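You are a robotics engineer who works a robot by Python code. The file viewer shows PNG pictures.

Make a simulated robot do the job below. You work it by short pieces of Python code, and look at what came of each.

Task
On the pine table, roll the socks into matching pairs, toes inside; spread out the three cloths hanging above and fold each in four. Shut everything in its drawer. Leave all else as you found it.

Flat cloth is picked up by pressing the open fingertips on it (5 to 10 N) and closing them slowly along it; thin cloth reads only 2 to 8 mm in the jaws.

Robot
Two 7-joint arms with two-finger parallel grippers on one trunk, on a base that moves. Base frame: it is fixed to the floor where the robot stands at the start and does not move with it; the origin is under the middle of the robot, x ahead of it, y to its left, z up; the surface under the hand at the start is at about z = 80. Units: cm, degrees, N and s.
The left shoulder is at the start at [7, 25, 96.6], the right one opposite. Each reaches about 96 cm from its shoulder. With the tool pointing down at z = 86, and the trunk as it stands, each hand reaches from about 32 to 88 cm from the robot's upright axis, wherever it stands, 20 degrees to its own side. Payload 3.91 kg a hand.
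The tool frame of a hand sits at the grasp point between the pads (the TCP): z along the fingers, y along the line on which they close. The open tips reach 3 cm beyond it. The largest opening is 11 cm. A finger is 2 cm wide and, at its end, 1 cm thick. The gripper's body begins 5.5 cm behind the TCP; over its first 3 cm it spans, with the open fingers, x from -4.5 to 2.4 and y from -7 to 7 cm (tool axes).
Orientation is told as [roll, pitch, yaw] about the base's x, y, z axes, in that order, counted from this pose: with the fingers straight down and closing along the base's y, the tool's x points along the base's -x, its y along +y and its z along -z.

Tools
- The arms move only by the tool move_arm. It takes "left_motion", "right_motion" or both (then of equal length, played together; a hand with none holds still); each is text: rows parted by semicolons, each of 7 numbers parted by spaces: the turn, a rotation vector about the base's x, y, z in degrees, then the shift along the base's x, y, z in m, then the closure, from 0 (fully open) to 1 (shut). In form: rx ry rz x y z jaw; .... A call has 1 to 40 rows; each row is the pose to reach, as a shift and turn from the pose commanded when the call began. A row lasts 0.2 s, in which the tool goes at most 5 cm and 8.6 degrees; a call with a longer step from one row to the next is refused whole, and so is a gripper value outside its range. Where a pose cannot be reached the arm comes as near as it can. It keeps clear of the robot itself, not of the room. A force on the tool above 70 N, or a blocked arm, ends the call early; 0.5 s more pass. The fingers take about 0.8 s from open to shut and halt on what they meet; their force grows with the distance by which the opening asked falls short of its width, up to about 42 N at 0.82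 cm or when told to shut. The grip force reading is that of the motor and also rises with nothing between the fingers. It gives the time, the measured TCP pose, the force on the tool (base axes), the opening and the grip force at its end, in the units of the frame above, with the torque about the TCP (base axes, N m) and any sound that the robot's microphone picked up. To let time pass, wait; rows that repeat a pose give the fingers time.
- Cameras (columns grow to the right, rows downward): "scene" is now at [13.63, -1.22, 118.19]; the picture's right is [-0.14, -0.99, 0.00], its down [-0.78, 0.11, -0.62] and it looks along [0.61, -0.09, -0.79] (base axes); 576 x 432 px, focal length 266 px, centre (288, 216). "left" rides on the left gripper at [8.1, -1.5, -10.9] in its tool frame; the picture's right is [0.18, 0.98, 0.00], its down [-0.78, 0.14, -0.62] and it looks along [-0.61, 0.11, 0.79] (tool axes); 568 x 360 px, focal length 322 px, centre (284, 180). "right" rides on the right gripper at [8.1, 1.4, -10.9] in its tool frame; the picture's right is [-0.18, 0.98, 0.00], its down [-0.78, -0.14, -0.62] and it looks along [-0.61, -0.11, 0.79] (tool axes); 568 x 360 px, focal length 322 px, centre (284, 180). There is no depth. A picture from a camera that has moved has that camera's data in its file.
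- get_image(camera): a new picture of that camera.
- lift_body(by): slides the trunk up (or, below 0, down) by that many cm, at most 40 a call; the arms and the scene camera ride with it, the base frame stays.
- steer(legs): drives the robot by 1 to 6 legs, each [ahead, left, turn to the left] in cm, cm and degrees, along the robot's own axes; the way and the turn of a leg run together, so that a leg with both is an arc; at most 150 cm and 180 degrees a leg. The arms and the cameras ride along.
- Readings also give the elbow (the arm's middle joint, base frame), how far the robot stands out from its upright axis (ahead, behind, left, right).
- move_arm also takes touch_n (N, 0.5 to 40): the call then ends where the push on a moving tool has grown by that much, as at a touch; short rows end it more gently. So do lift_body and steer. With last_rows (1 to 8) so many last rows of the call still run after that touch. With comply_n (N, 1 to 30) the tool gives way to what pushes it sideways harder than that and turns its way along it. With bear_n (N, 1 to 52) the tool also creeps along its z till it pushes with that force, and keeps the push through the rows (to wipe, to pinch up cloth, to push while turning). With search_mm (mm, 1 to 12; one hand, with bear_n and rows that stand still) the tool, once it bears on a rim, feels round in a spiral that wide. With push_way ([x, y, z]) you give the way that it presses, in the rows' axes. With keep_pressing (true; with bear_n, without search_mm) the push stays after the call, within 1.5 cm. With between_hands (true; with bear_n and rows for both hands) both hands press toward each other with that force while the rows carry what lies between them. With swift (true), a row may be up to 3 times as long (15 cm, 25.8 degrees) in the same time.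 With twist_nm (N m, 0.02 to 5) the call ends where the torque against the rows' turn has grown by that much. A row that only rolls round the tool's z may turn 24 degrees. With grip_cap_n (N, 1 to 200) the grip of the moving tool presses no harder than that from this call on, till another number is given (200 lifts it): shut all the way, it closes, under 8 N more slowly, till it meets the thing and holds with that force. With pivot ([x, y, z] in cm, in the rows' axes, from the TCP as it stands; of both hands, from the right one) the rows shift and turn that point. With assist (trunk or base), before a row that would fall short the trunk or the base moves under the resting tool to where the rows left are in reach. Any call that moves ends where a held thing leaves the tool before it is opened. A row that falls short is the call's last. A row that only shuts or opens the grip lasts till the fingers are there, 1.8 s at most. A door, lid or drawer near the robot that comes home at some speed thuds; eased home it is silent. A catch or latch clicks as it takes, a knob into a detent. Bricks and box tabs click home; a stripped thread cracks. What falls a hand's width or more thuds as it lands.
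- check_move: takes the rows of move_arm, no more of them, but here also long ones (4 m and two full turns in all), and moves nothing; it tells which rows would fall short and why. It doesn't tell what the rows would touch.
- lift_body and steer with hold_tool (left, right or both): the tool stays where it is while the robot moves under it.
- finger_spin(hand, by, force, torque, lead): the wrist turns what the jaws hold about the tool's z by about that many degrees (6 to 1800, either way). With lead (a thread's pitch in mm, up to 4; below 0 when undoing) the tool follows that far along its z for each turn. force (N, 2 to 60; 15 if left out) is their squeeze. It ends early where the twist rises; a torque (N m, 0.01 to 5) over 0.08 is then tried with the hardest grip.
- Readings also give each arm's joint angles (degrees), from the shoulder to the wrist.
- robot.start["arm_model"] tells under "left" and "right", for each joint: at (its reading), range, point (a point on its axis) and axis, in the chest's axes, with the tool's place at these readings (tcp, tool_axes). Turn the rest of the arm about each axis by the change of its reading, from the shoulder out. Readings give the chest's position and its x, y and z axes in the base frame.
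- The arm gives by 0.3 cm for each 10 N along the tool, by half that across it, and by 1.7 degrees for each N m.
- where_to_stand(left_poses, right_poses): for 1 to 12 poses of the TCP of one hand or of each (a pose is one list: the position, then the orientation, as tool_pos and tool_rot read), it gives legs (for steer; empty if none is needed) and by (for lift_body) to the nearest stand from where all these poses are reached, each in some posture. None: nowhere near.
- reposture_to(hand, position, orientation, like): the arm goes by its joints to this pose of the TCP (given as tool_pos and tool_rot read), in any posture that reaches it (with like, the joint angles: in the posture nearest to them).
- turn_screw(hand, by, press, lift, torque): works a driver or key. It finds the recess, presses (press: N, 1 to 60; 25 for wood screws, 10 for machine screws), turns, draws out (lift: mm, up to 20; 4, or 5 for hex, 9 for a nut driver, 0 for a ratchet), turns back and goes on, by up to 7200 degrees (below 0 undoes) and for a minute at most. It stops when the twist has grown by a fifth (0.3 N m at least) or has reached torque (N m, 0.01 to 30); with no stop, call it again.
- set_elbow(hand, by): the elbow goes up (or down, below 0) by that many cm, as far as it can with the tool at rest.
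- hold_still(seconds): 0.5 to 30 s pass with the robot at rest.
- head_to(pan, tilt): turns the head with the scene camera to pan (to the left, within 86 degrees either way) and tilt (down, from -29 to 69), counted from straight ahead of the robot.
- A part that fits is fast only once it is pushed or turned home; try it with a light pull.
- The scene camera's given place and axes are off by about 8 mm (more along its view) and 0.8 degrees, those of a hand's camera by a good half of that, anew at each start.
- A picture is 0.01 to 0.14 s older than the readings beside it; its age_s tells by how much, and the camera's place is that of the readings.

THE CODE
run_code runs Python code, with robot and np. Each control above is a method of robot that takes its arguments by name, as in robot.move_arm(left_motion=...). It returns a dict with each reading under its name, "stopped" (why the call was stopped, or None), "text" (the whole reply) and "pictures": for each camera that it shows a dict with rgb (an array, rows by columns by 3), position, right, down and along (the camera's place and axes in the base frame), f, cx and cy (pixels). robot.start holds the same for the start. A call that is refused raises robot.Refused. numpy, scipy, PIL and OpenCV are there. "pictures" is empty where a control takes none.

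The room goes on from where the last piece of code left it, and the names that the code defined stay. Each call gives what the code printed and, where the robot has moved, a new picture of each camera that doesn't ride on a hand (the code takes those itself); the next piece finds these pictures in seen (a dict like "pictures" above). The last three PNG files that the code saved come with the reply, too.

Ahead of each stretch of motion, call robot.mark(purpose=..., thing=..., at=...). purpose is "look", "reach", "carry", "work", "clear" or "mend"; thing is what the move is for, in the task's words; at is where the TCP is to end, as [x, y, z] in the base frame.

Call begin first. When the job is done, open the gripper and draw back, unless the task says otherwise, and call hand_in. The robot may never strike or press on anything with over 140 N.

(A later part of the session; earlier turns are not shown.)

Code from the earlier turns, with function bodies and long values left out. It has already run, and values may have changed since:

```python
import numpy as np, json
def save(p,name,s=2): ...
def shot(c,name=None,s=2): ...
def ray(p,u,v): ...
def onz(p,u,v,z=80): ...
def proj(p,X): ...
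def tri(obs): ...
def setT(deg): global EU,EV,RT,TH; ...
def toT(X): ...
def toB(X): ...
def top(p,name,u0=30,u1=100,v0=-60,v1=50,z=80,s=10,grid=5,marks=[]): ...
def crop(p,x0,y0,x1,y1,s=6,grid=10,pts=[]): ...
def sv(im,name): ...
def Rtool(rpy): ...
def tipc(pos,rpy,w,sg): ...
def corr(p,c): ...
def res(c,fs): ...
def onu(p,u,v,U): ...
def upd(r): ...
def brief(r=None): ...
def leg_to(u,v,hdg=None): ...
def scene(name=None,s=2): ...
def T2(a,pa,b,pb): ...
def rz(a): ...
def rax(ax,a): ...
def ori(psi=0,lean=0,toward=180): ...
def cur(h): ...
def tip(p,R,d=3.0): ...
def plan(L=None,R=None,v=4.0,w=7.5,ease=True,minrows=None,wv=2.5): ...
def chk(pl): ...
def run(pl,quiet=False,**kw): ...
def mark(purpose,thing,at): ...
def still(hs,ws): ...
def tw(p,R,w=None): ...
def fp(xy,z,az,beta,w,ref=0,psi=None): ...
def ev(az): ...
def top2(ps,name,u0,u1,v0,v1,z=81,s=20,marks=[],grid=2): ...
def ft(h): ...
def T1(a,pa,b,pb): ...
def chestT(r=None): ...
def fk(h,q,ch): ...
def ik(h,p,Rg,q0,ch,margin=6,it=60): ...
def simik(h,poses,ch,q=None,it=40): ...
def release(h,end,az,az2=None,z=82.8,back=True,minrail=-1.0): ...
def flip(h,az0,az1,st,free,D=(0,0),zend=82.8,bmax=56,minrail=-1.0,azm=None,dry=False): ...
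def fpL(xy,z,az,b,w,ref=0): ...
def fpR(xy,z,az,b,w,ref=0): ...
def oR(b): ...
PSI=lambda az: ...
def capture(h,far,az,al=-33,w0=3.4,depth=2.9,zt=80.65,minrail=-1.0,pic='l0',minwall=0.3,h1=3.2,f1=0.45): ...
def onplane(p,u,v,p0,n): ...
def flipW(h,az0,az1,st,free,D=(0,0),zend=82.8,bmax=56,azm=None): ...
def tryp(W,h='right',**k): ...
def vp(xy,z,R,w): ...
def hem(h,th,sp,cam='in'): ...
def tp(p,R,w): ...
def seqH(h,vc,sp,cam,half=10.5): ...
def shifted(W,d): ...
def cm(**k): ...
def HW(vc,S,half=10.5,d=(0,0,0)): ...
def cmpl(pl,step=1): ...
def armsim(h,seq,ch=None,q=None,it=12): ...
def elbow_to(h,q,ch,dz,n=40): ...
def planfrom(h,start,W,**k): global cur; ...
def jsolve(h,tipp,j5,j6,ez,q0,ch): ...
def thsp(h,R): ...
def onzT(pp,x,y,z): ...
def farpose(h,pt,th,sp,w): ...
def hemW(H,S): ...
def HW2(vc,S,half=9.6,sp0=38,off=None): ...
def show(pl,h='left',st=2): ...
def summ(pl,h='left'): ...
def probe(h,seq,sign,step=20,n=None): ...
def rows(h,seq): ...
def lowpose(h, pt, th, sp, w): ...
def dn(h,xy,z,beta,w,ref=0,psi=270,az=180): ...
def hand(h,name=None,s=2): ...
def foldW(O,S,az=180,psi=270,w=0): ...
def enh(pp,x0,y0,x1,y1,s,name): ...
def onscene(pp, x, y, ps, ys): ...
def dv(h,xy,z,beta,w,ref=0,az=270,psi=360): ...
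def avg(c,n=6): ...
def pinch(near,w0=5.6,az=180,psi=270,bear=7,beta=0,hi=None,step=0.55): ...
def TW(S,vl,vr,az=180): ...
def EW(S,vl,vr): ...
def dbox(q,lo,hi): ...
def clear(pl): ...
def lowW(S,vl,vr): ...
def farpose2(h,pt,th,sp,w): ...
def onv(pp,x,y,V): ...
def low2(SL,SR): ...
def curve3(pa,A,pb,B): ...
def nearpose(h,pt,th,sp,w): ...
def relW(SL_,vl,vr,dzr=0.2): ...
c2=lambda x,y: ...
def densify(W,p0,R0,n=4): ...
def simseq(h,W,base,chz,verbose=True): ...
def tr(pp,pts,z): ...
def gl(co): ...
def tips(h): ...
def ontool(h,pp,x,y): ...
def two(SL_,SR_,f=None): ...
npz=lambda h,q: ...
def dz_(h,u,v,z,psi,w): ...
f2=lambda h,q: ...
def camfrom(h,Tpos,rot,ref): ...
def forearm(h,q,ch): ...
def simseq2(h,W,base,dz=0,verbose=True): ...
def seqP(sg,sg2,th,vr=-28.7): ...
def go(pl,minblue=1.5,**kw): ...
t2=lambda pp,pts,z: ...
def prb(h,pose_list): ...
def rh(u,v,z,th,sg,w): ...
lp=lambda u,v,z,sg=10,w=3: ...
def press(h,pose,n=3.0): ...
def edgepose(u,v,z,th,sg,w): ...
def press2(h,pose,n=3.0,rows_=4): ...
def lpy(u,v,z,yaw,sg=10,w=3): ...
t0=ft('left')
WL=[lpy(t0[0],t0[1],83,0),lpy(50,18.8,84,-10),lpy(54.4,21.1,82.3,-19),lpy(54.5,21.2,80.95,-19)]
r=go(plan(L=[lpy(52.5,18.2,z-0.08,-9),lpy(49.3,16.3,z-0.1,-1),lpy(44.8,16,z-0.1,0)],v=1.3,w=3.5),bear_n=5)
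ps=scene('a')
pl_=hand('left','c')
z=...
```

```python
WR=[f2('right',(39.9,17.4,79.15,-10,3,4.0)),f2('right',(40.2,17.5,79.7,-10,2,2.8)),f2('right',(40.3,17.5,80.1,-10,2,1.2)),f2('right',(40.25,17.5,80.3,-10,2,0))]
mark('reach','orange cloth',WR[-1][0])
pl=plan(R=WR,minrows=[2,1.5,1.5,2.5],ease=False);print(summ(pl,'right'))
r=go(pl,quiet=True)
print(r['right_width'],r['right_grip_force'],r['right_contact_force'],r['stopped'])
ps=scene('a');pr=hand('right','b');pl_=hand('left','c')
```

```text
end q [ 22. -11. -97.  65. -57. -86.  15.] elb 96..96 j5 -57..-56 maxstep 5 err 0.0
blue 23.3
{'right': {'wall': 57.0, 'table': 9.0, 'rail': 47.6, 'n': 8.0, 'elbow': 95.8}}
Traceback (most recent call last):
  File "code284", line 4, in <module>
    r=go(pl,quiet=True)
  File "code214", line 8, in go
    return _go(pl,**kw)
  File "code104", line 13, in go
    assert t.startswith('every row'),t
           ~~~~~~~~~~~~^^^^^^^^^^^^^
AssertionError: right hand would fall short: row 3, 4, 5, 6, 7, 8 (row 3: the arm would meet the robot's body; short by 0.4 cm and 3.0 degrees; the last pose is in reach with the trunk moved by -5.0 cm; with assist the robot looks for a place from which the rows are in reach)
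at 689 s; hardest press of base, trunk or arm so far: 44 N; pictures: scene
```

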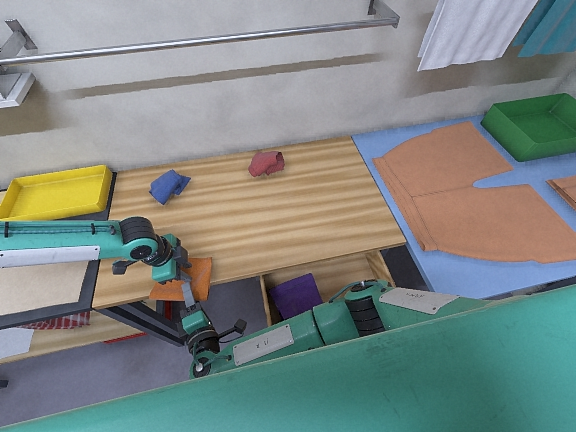

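```python
for V,sg in((17.3,5),(17.3,7),(17.3,9),(17,6),(16.8,5)):
    WR=[f2('right',(39.9,V,79.15,-10,sg+1,4.0)),f2('right',(40.2,V,79.7,-10,sg,2.8)),f2('right',(40.25,V,80.3,-10,sg,0)),f2('right',(37.5,V-0.5,83.3,-12,sg+2,0)),f2('right',(32.5,V-3,86,-18,sg+6,0))]
    pl=plan(R=WR,minrows=[2,1.5,2.5,2,2],ease=False)
    print(V,sg,robot.check_move(right_motion=rows('right',pl['right']))['text'][:200])
```

```text
17.3 5 right hand would fall short: row 5, 6 (row 5: the arm would meet the robot's body; short by 0.5 cm and 0.0 degrees; another posture of the arm reaches the last pose; with assist the robot looks for a 
17.3 7 every row is in reach
17.3 9 every row is in reach
17 6 every row is in reach
16.8 5 every row is in reach
at 689 s; hardest press of base, trunk or arm so far: 44 N; pictures: scene
```

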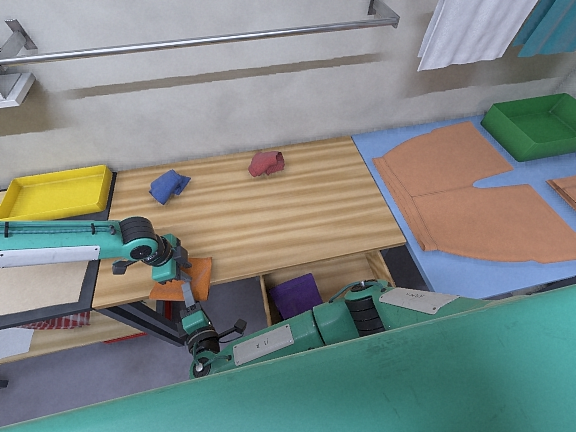

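```python
V,sg=17.3,7
WR=[f2('right',(39.9,V,79.15,-10,sg+1,4.0)),f2('right',(40.2,V,79.7,-10,sg,2.8)),f2('right',(40.3,V,80.1,-10,sg,1.2)),f2('right',(40.25,V,80.3,-10,sg,0))]
mark('reach','orange cloth',WR[-1][0])
pl=plan(R=WR,minrows=[2,1.5,1.5,2.5],ease=False)
r=go(pl,quiet=True)
print(r['right_width'],r['right_grip_force'],r['right_contact_force'],r['stopped'])
ps=scene('a');pr=hand('right','b');pl_=hand('left','c')
```

```text
blue 22.5
{'right': {'wall': 56.8, 'table': 8.6, 'rail': 47.5, 'n': 8.0, 'elbow': 95.7}}
0.75 39.7 [0.7, 0.6, 0.4] None
at 691 s; hardest press of base, trunk or arm so far: 44 N; pictures: scene, a.png, b.png, c.png
```

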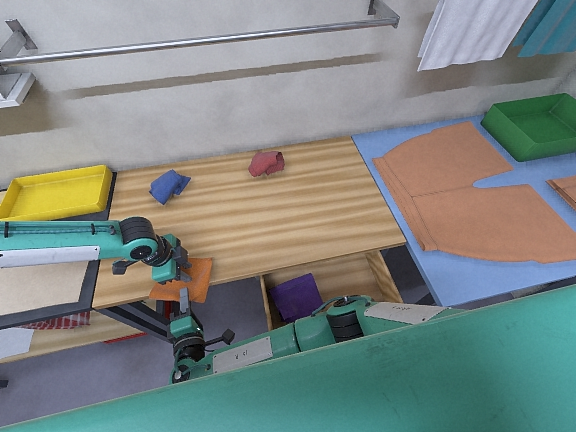

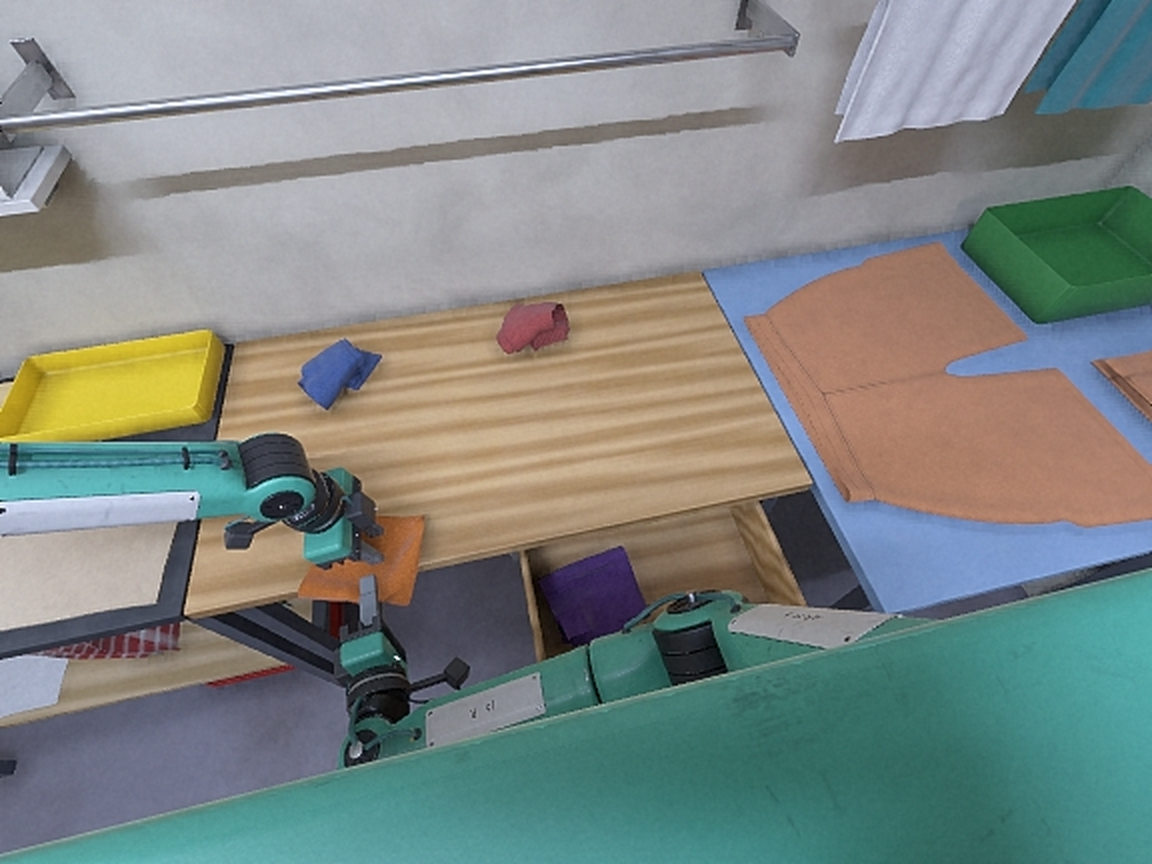

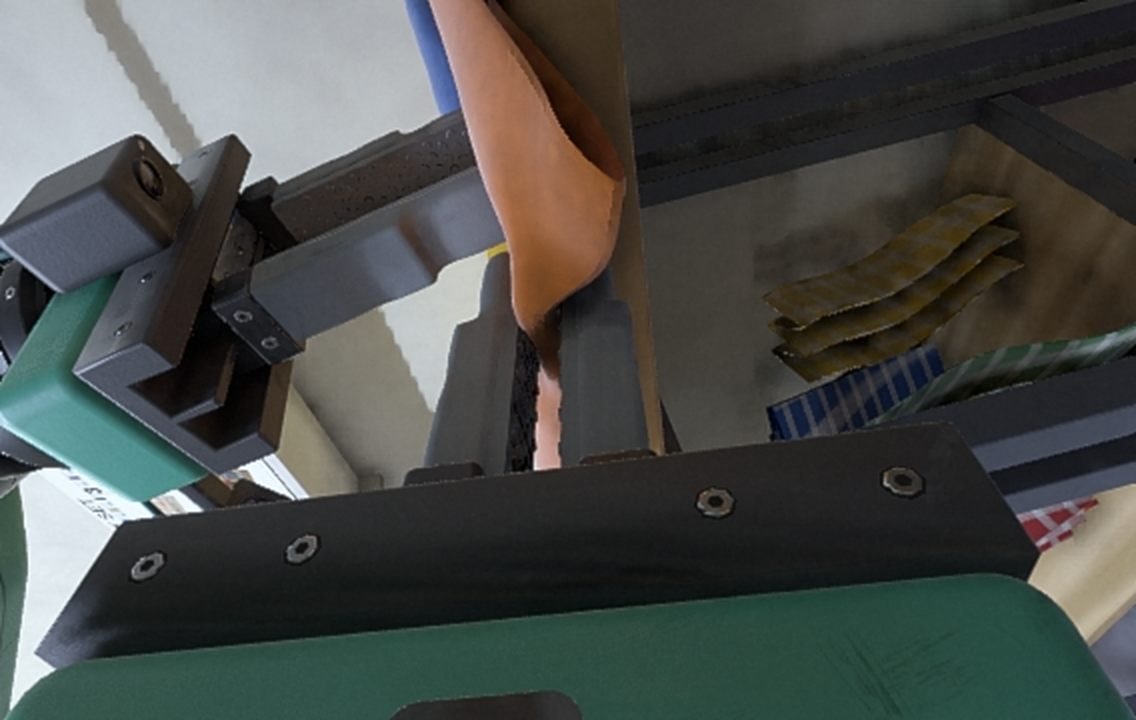

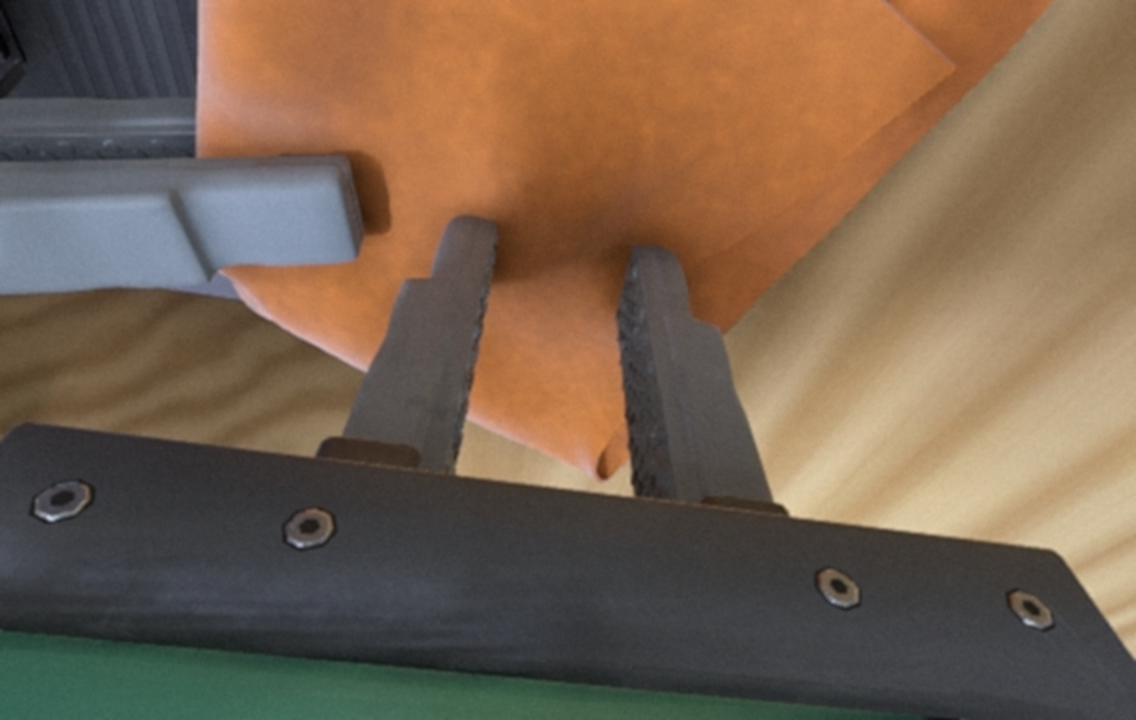

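```python
p0,R_=cur('right');t0=ft('left')
WL=[lp(t0[0]+0.1,t0[1],83),lp(48,17,87),lp(53,19,90),lp(57,21,92),lp(60,22.5,93),lp(61,23,93),lp(62,23.5,93),lp(62.3,23.7,93)]
WR=[(p0,R_,0),(p0+[-0.2,0,0.5],R_,0),f2('right',(37.5,16.8,83.3,-12,10,0)),rh(33,13,86.5,-19,16,0),rh(30,2,88,-36,20,0),rh(26,-9.5,87,-62,20,0),rh(20.5,-12.7,81.5,-90,20,0),rh(18,-12.9,77.3,-103,20,0)]
pl=plan(L=WL,R=WR,v=3.0,w=5.5,minrows=[1.5,1,2,2,1,1,1,1])
print(summ(pl,'right'))
mark('carry','orange cloth',rh(24.2,-12.9,68,-117,20,0)[0])
r=go(pl)
ps=scene('a');pr=hand('right','b');pl_=hand('left','c')
```

```text
end q [ 29.  47. -91. 124.  45. -60.  -9.] elb 95..107 j5 -57..45 maxstep 9 err 0.0
blue 11.0
{'left': {'wall': 21.2, 'table': 9.3, 'rail': 8.7, 'n': 25.0, 'elbow': 125.4}, 'right': {'wall': 57.0, 'table': 8.8, 'rail': 48.0, 'n': 25.0, 'elbow': 94.8}}
t 696.9 stopped None base [-1.81, -3.76, 16.6] chest z 131.85
  left T [62.37 24.32 95.81] rot [-0.5, -10.1, -73.3] F [0.79 1.23 0.6 ] w 2.98 g 0.0 q [89.1, 42.5, -115.0, 82.1, 102.5, -58.8, -55.4] elbT [ 34.94  47.17 130.5 ]
  right T [ 18.63 -14.05  80.13] rot [13.8, -19.3, 101.9] F [0.63 0.02 0.5 ] w 0.33 g 42.0 q [29.2, 46.8, -91.4, 124.4, 44.6, -60.4, -8.4] elbT [ 18.1  -56.28 106.6 ]
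  | left joints allow a turn about the tool's z of: [110.0, -230.0] | right joints allow a turn about the tool's z of: [250.0, -210.0] | hardest press of base, trunk or arm so far: 44 N | stops so far: 2, the hardest at 72 N
at 697 s; hardest press of base, trunk or arm so far: 44 N; pictures: scene, a.png, b.png, c.png
```

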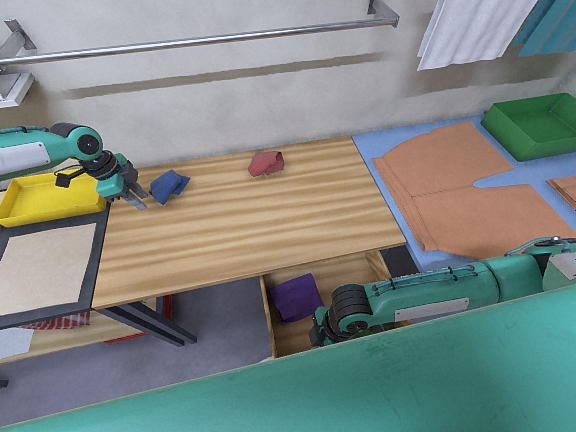

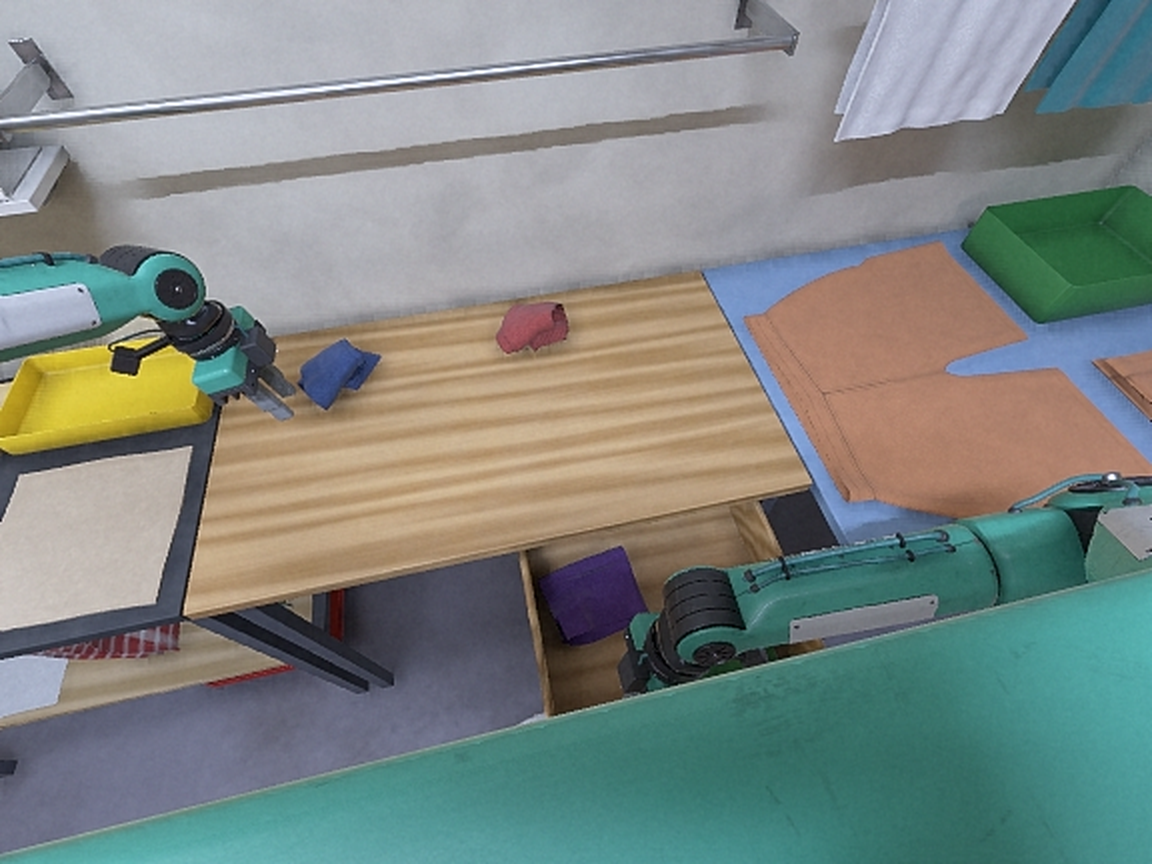

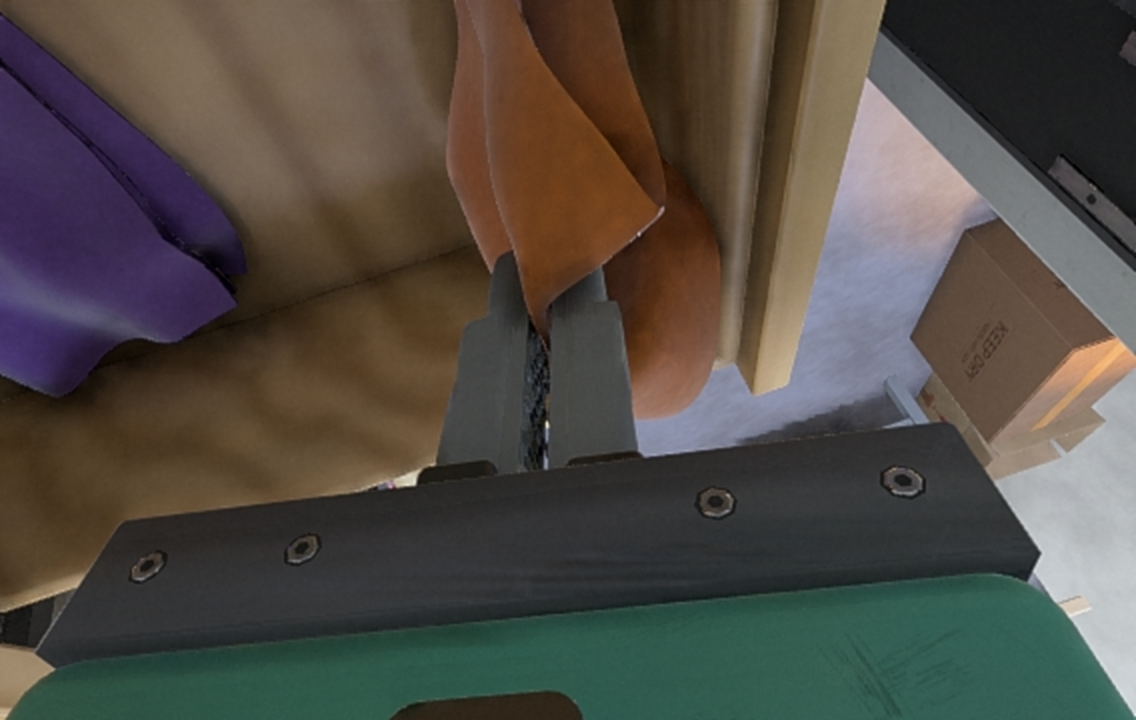

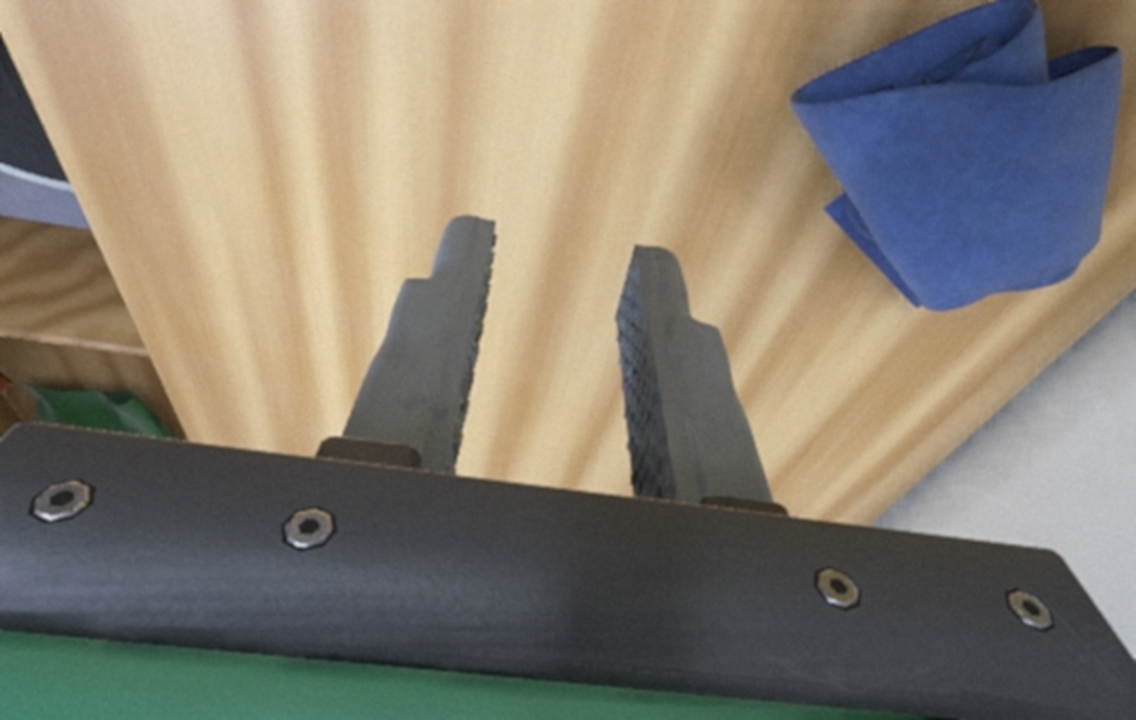

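```python
W=[rh(19.3,-13.0,75.3,-106,20,0),rh(22.0,-13.2,72.3,-111,20,0)]
pl=plan(R=W,v=1.6,w=4)
r=go(pl)
pr=hand('right','b');ps=scene('a');pl_=hand('left');sv(crop(pl_,0,140,140,240,s=7),'c')
```

```text
blue 14.7
{'right': {'wall': 55.6, 'table': 7.3, 'rail': 45.4, 'n': 6.0, 'elbow': 105.9}}
t 699.0 stopped None base [-1.81, -3.76, 16.6] chest z 131.85
  left T [62.37 24.31 95.8 ] rot [-0.5, -10.1, -73.3] F [0.91 1.29 0.6 ] w 2.98 g 0.1 q [89.1, 42.5, -115.0, 82.2, 102.4, -58.8, -55.4] elbT [ 34.96  47.25 130.59]
  right T [ 23.   -14.2   74.93] rot [22.2, -18.6, 99.2] F [ 0.48 -0.14  0.2 ] w 0.33 g 41.6 q [32.3, 42.4, -90.6, 109.3, 62.5, -57.1, -21.5] elbT [ 20.55 -53.98 105.8 ]
  | right joints allow a turn about the tool's z of: [250.0, -180.0] | hardest press of base, trunk or arm so far: 44 N | stops so far: 2, the hardest at 72 N
at 699 s; hardest press of base, trunk or arm so far: 44 N; pictures: scene, b.png, a.png, c.png
```

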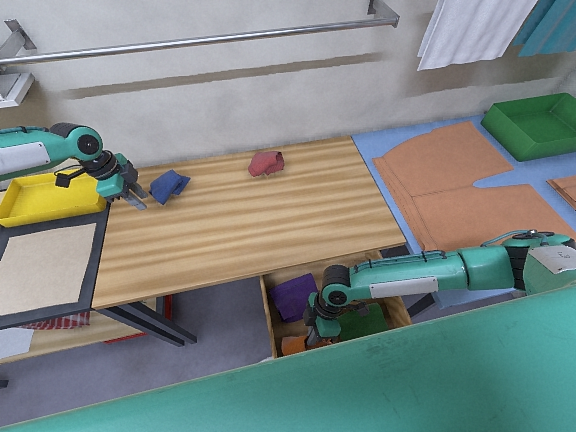

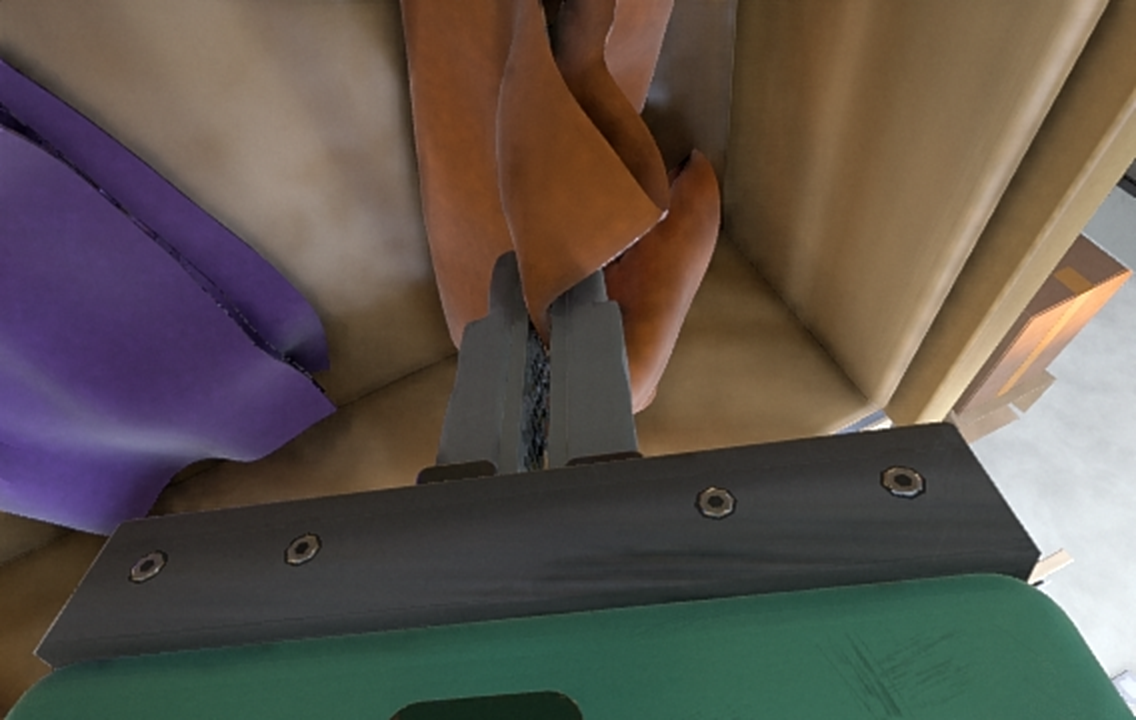

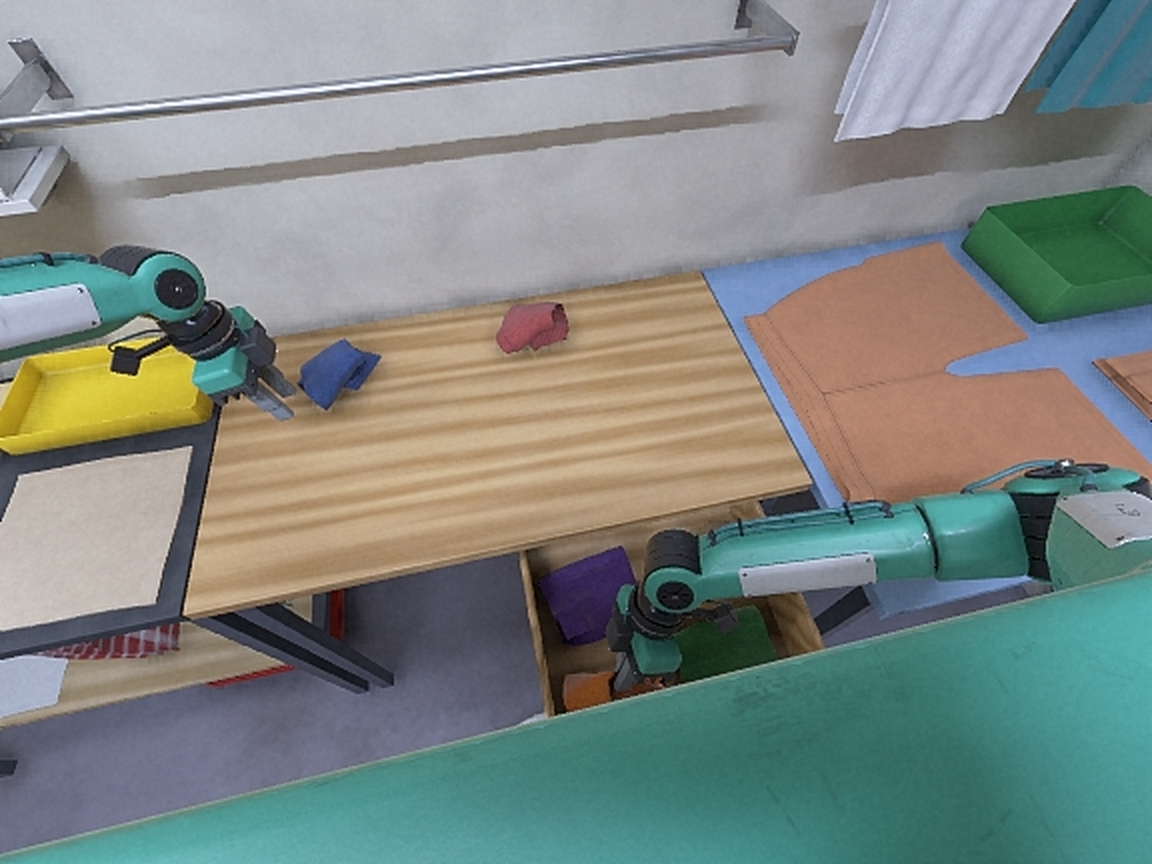

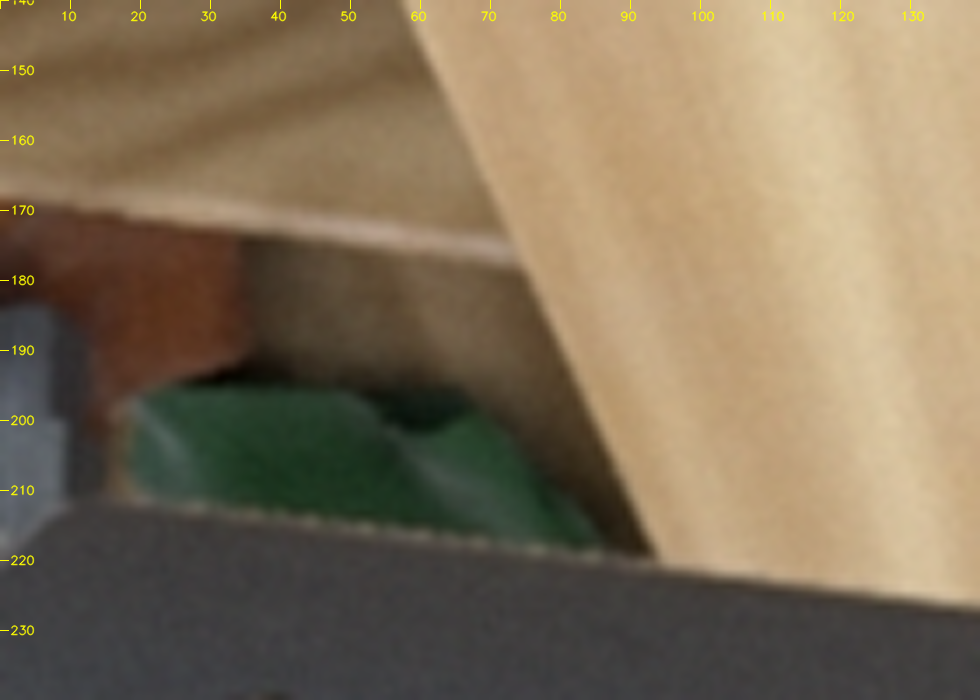

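```python
for nm,(x,y) in dict(a=(403,5),b=(425,220),c=(458,348),d=(672,5),e=(645,110),f=(697,150),g=(720,210),h=(640,412)).items(): print(nm,onzT(pr,x,y,66.2),onzT(pr,x,y,68),onzT(pr,x,y,70))
print(toT(pr['position']))
def gam(im,g=0.7): return (255*(im/255.)**g).astype(np.uint8)
sv(gam(crop(pr,170,0,390,230,s=4)),'a')
sv(gam(crop(ps,265,310,365,365,s=10)),'b')
top2([ps,pr],'c',10,34,-26,-2,z=66.5,s=22,grid=2)
```

```text
a [ 22.41 -17.65  66.2 ] [ 22.62 -18.52  68.  ] [ 22.86 -19.5   70.  ]
b [ 24.15 -11.33  66.2 ] [ 24.17 -12.91  68.  ] [ 24.19 -14.66  70.  ]
c [25.18 -4.52 66.2 ] [25.08 -6.86 68.  ] [24.97 -9.45 70.  ]
d [ 15.09 -14.78  66.2 ] [ 16.11 -15.97  68.  ] [ 17.25 -17.3   70.  ]
e [ 16.14 -11.71  66.2 ] [ 17.05 -13.25  68.  ] [ 18.05 -14.95  70.  ]
f [14.14 -9.05 66.2 ] [ 15.27 -10.88  68.  ] [ 16.52 -12.92  70.  ]
g [12.98 -5.34 66.2 ] [14.23 -7.59 68.  ] [ 15.63 -10.08  70.  ]
h [17.59  8.55 66.2 ] [18.34  4.76 68.  ] [19.16  0.56 70.  ]
[ 24.3  -25.55  82.41]
at 699 s; hardest press of base, trunk or arm so far: 44 N; pictures: a.png, b.png, c.png
```

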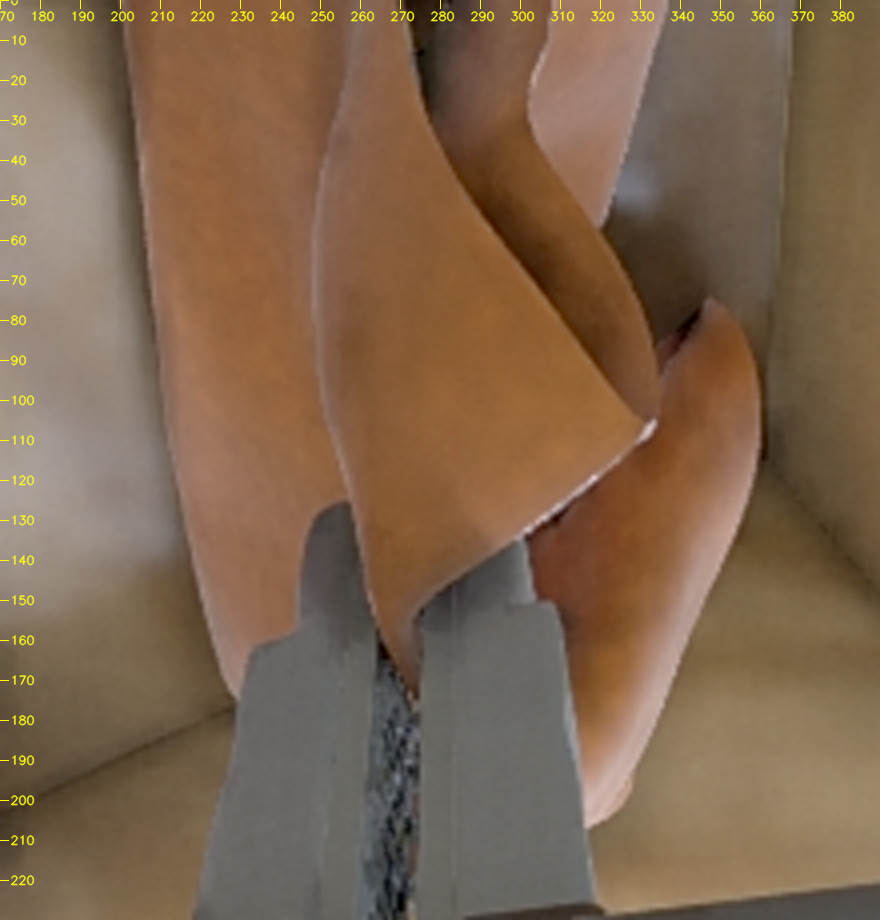

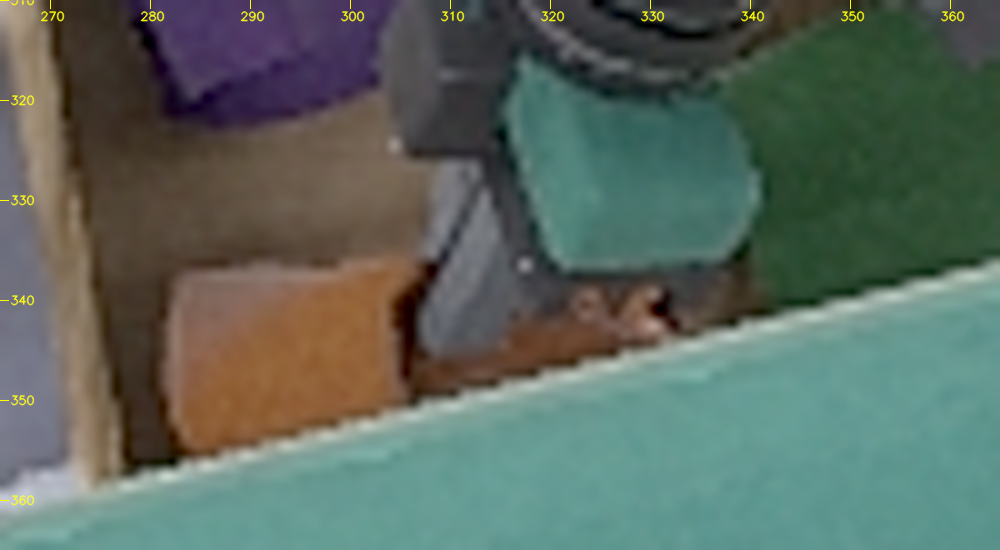

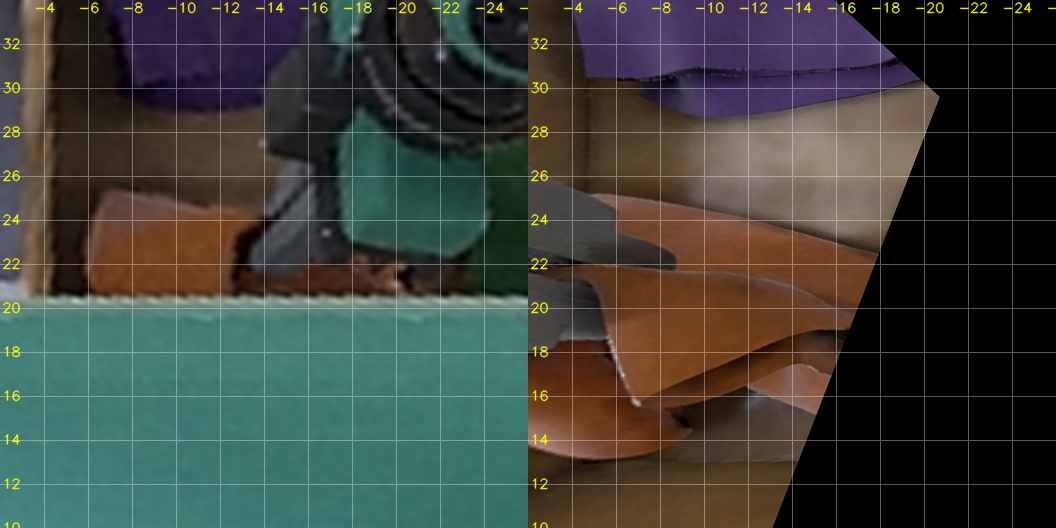

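```python
W=[rh(21,-13.2,76,-112,20,0),rh(17.8,-13.2,78.2,-118,20,0)]
mark('mend','orange cloth',W[-1][0])
pl=plan(R=W,v=2,w=4)
r=go(pl)
pr=hand('right','b');ps=scene('a');pl_=hand('left');sv(gam(crop(pl_,0,140,140,240,s=7)),'c')
```

```text
blue 15.2
{'right': {'wall': 55.6, 'table': 8.5, 'rail': 44.7, 'n': 5.0, 'elbow': 106.2}}
t 701.1 stopped None base [-1.81, -3.76, 16.6] chest z 131.8
  left T [62.36 24.3  95.8 ] rot [-0.5, -10.1, -73.3] F [0.91 1.29 0.6 ] w 2.98 g 0.1 q [89.2, 42.5, -115.0, 82.2, 102.4, -58.8, -55.4] elbT [ 34.96  47.24 130.5 ]
  right T [ 19.14 -14.19  80.63] rot [29.5, -17.7, 97.1] F [0.34 0.42 0.4 ] w 0.33 g 41.7 q [34.1, 45.4, -91.1, 118.5, 68.0, -62.0, -16.5] elbT [ 20.59 -55.56 107.4 ]
  | right joints allow a turn about the tool's z of: [230.0, -160.0] | hardest press of base, trunk or arm so far: 44 N | stops so far: 2, the hardest at 72 N
at 702 s; hardest press of base, trunk or arm so far: 44 N; pictures: scene, b.png, a.png, c.png
```

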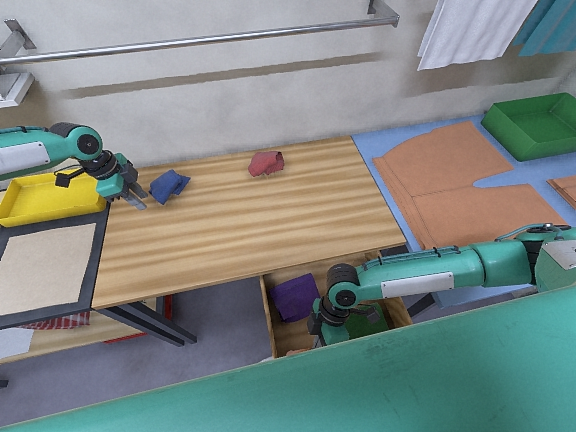

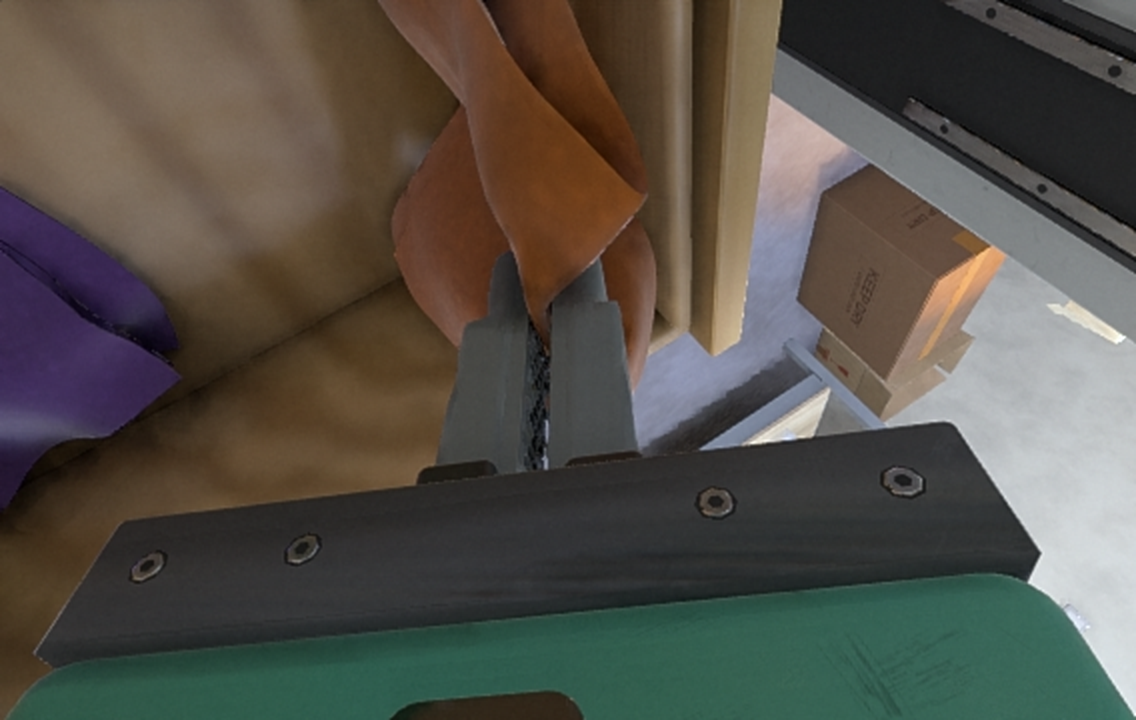

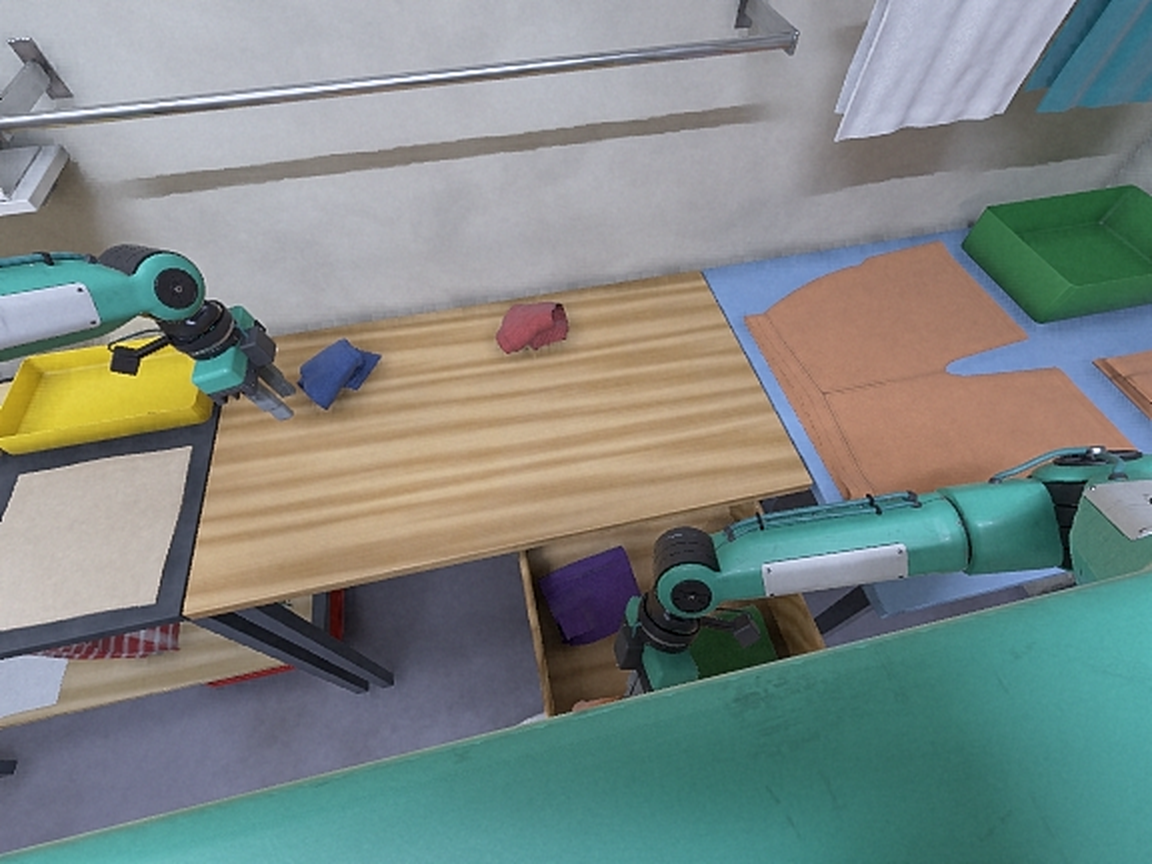

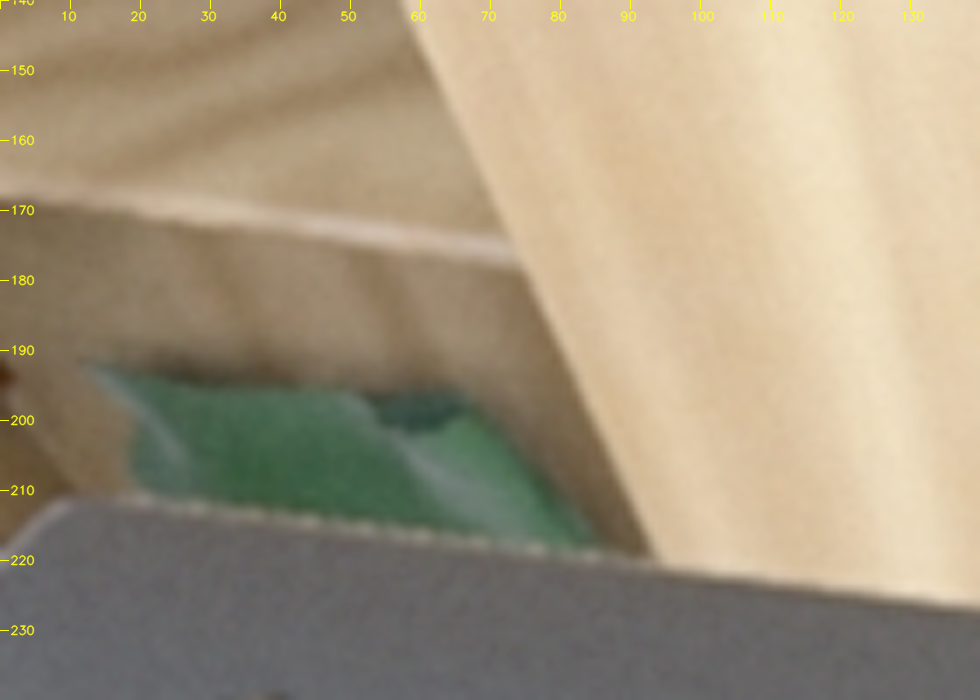

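```python
for nm,(x,y) in dict(a=(380,3),b=(395,220),c=(462,105)).items(): print(nm,onzT(pr,x,y,67.5),onzT(pr,x,y,69),onzT(pr,x,y,71))
W1=[rh(16,-13.2,85,-118,20,0),rh(11,-13.2,87.6,-119,20,0),rh(6.5,-13.2,87,-120,20,0),rh(6.5,-13.2,83.5,-120,20,0)]
W2=[rh(10,-13.2,81.5,-121,20,0),rh(14,-13.2,80,-122,20,0),rh(17.5,-13.2,77.3,-122,20,0),rh(20,-13.2,73.5,-121,20,0),rh(22,-13.2,70.3,-119,20,0),rh(24,-13.2,68.1,-117,20,0)]
simseq2('right',W1+W2,(-3,-3))
pl=plan(R=W1+W2,v=2.5);go(pl,dry=True)
```

```text
a [ 17.03 -15.68  67.5 ] [ 17.35 -16.41  69.  ] [ 17.78 -17.37  71.  ]
b [19.69 -8.16 67.5 ] [19.82 -9.44 69.  ] [ 19.98 -11.15  71.  ]
c [ 15.59 -11.28  67.5 ] [ 16.01 -12.33  69.  ] [ 16.58 -13.73  71.  ]
   [ 16.  -13.2  85. ] [ 37.  48. -90. 129.  69. -67.  -9.] el [ 21. -57. 109.] err 0.0 j6 -63 blue 18.0
   [ 11.  -13.2  87.6] [ 34.  50. -91. 137.  63. -68.  -2.] el [ 19. -58. 109.] err 0.0 j6 -67 blue 20.8
   [  6.5 -13.2  87. ] [ 30.  50. -94. 139.  56. -67.   1.] el [ 17. -58. 108.] err 0.0 j6 -67 blue 20.5
   [  6.5 -13.2  83.5] [ 28.  49. -96. 134.  55. -64.  -3.] el [ 17. -57. 107.] err 0.0 j6 -64 blue 18.9
   [ 10.  -13.2  81.5] [ 31.  48. -94. 128.  62. -63.  -8.] el [ 18. -57. 108.] err 0.0 j6 -63 blue 18.1
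   [ 14.  -13.2  80. ] [ 33.  47. -92. 122.  70. -63. -14.] el [ 20. -56. 108.] err 0.0 j6 -63 blue 17.6
   [ 17.5 -13.2  77.3] [ 35.  44. -92. 115.  74. -62. -20.] el [ 21. -55. 107.] err 0.0 j6 -62 blue 16.4
   [ 20.  -13.2  73.5] [ 34.  42. -91. 107.  76. -60. -25.] el [ 22. -53. 106.] err 0.0 j6 -60 blue 14.7
   [ 22.  -13.2  70.3] [ 34.  39. -91. 101.  75. -58. -29.] el [ 22. -52. 105.] err 0.0 j6 -58 blue 13.4
   [ 24.  -13.2  68.1] [ 34.  38. -91.  96.  75. -57. -33.] el [ 22. -51. 104.] err 0.0 j6 -57 blue 12.7
blue 12.7
{'right': {'wall': 51.6, 'table': 4.5, 'rail': 43.9, 'n': 19.0, 'elbow': 104.5}}
every row is in reach
at 702 s; hardest press of base, trunk or arm so far: 44 N; pictures: scene
```

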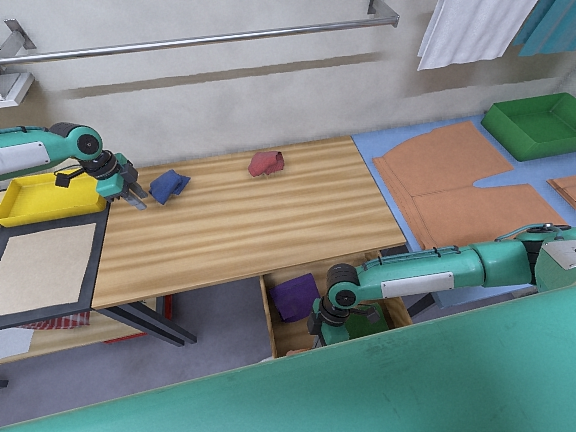

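```python
pl=plan(R=W1+W2[:3],v=2.4,minrows=[1,1,1,2,1,1,1])
mark('mend','orange cloth',W2[-1][0])
r=go(pl)
pr=hand('right','b')
```

```text
blue 16.4
{'right': {'wall': 56.5, 'table': 9.6, 'rail': 45.2, 'n': 16.0, 'elbow': 107.2}}
t 705.2 stopped None base [-1.81, -3.76, 16.6] chest z 131.8
  left T [62.36 24.32 95.81] rot [-0.5, -10.1, -73.3] F [0.78 1.54 0.8 ] w 2.98 g 0.1 q [89.2, 42.6, -115.0, 82.2, 102.4, -58.8, -55.4] elbT [ 34.96  47.24 130.5 ]
  right T [ 19.04 -14.21  79.64] rot [33.6, -17.0, 95.9] F [ 0.96 -0.29  0.7 ] w 0.33 g 41.6 q [34.4, 44.4, -91.6, 115.2, 73.1, -62.1, -19.4] elbT [ 20.98 -55.04 107.  ]
  | right joints allow a turn about the tool's z of: [200.0, -150.0] | hardest press of base, trunk or arm so far: 44 N | stops so far: 2, the hardest at 72 N
at 705 s; hardest press of base, trunk or arm so far: 44 N; pictures: scene, b.png
```

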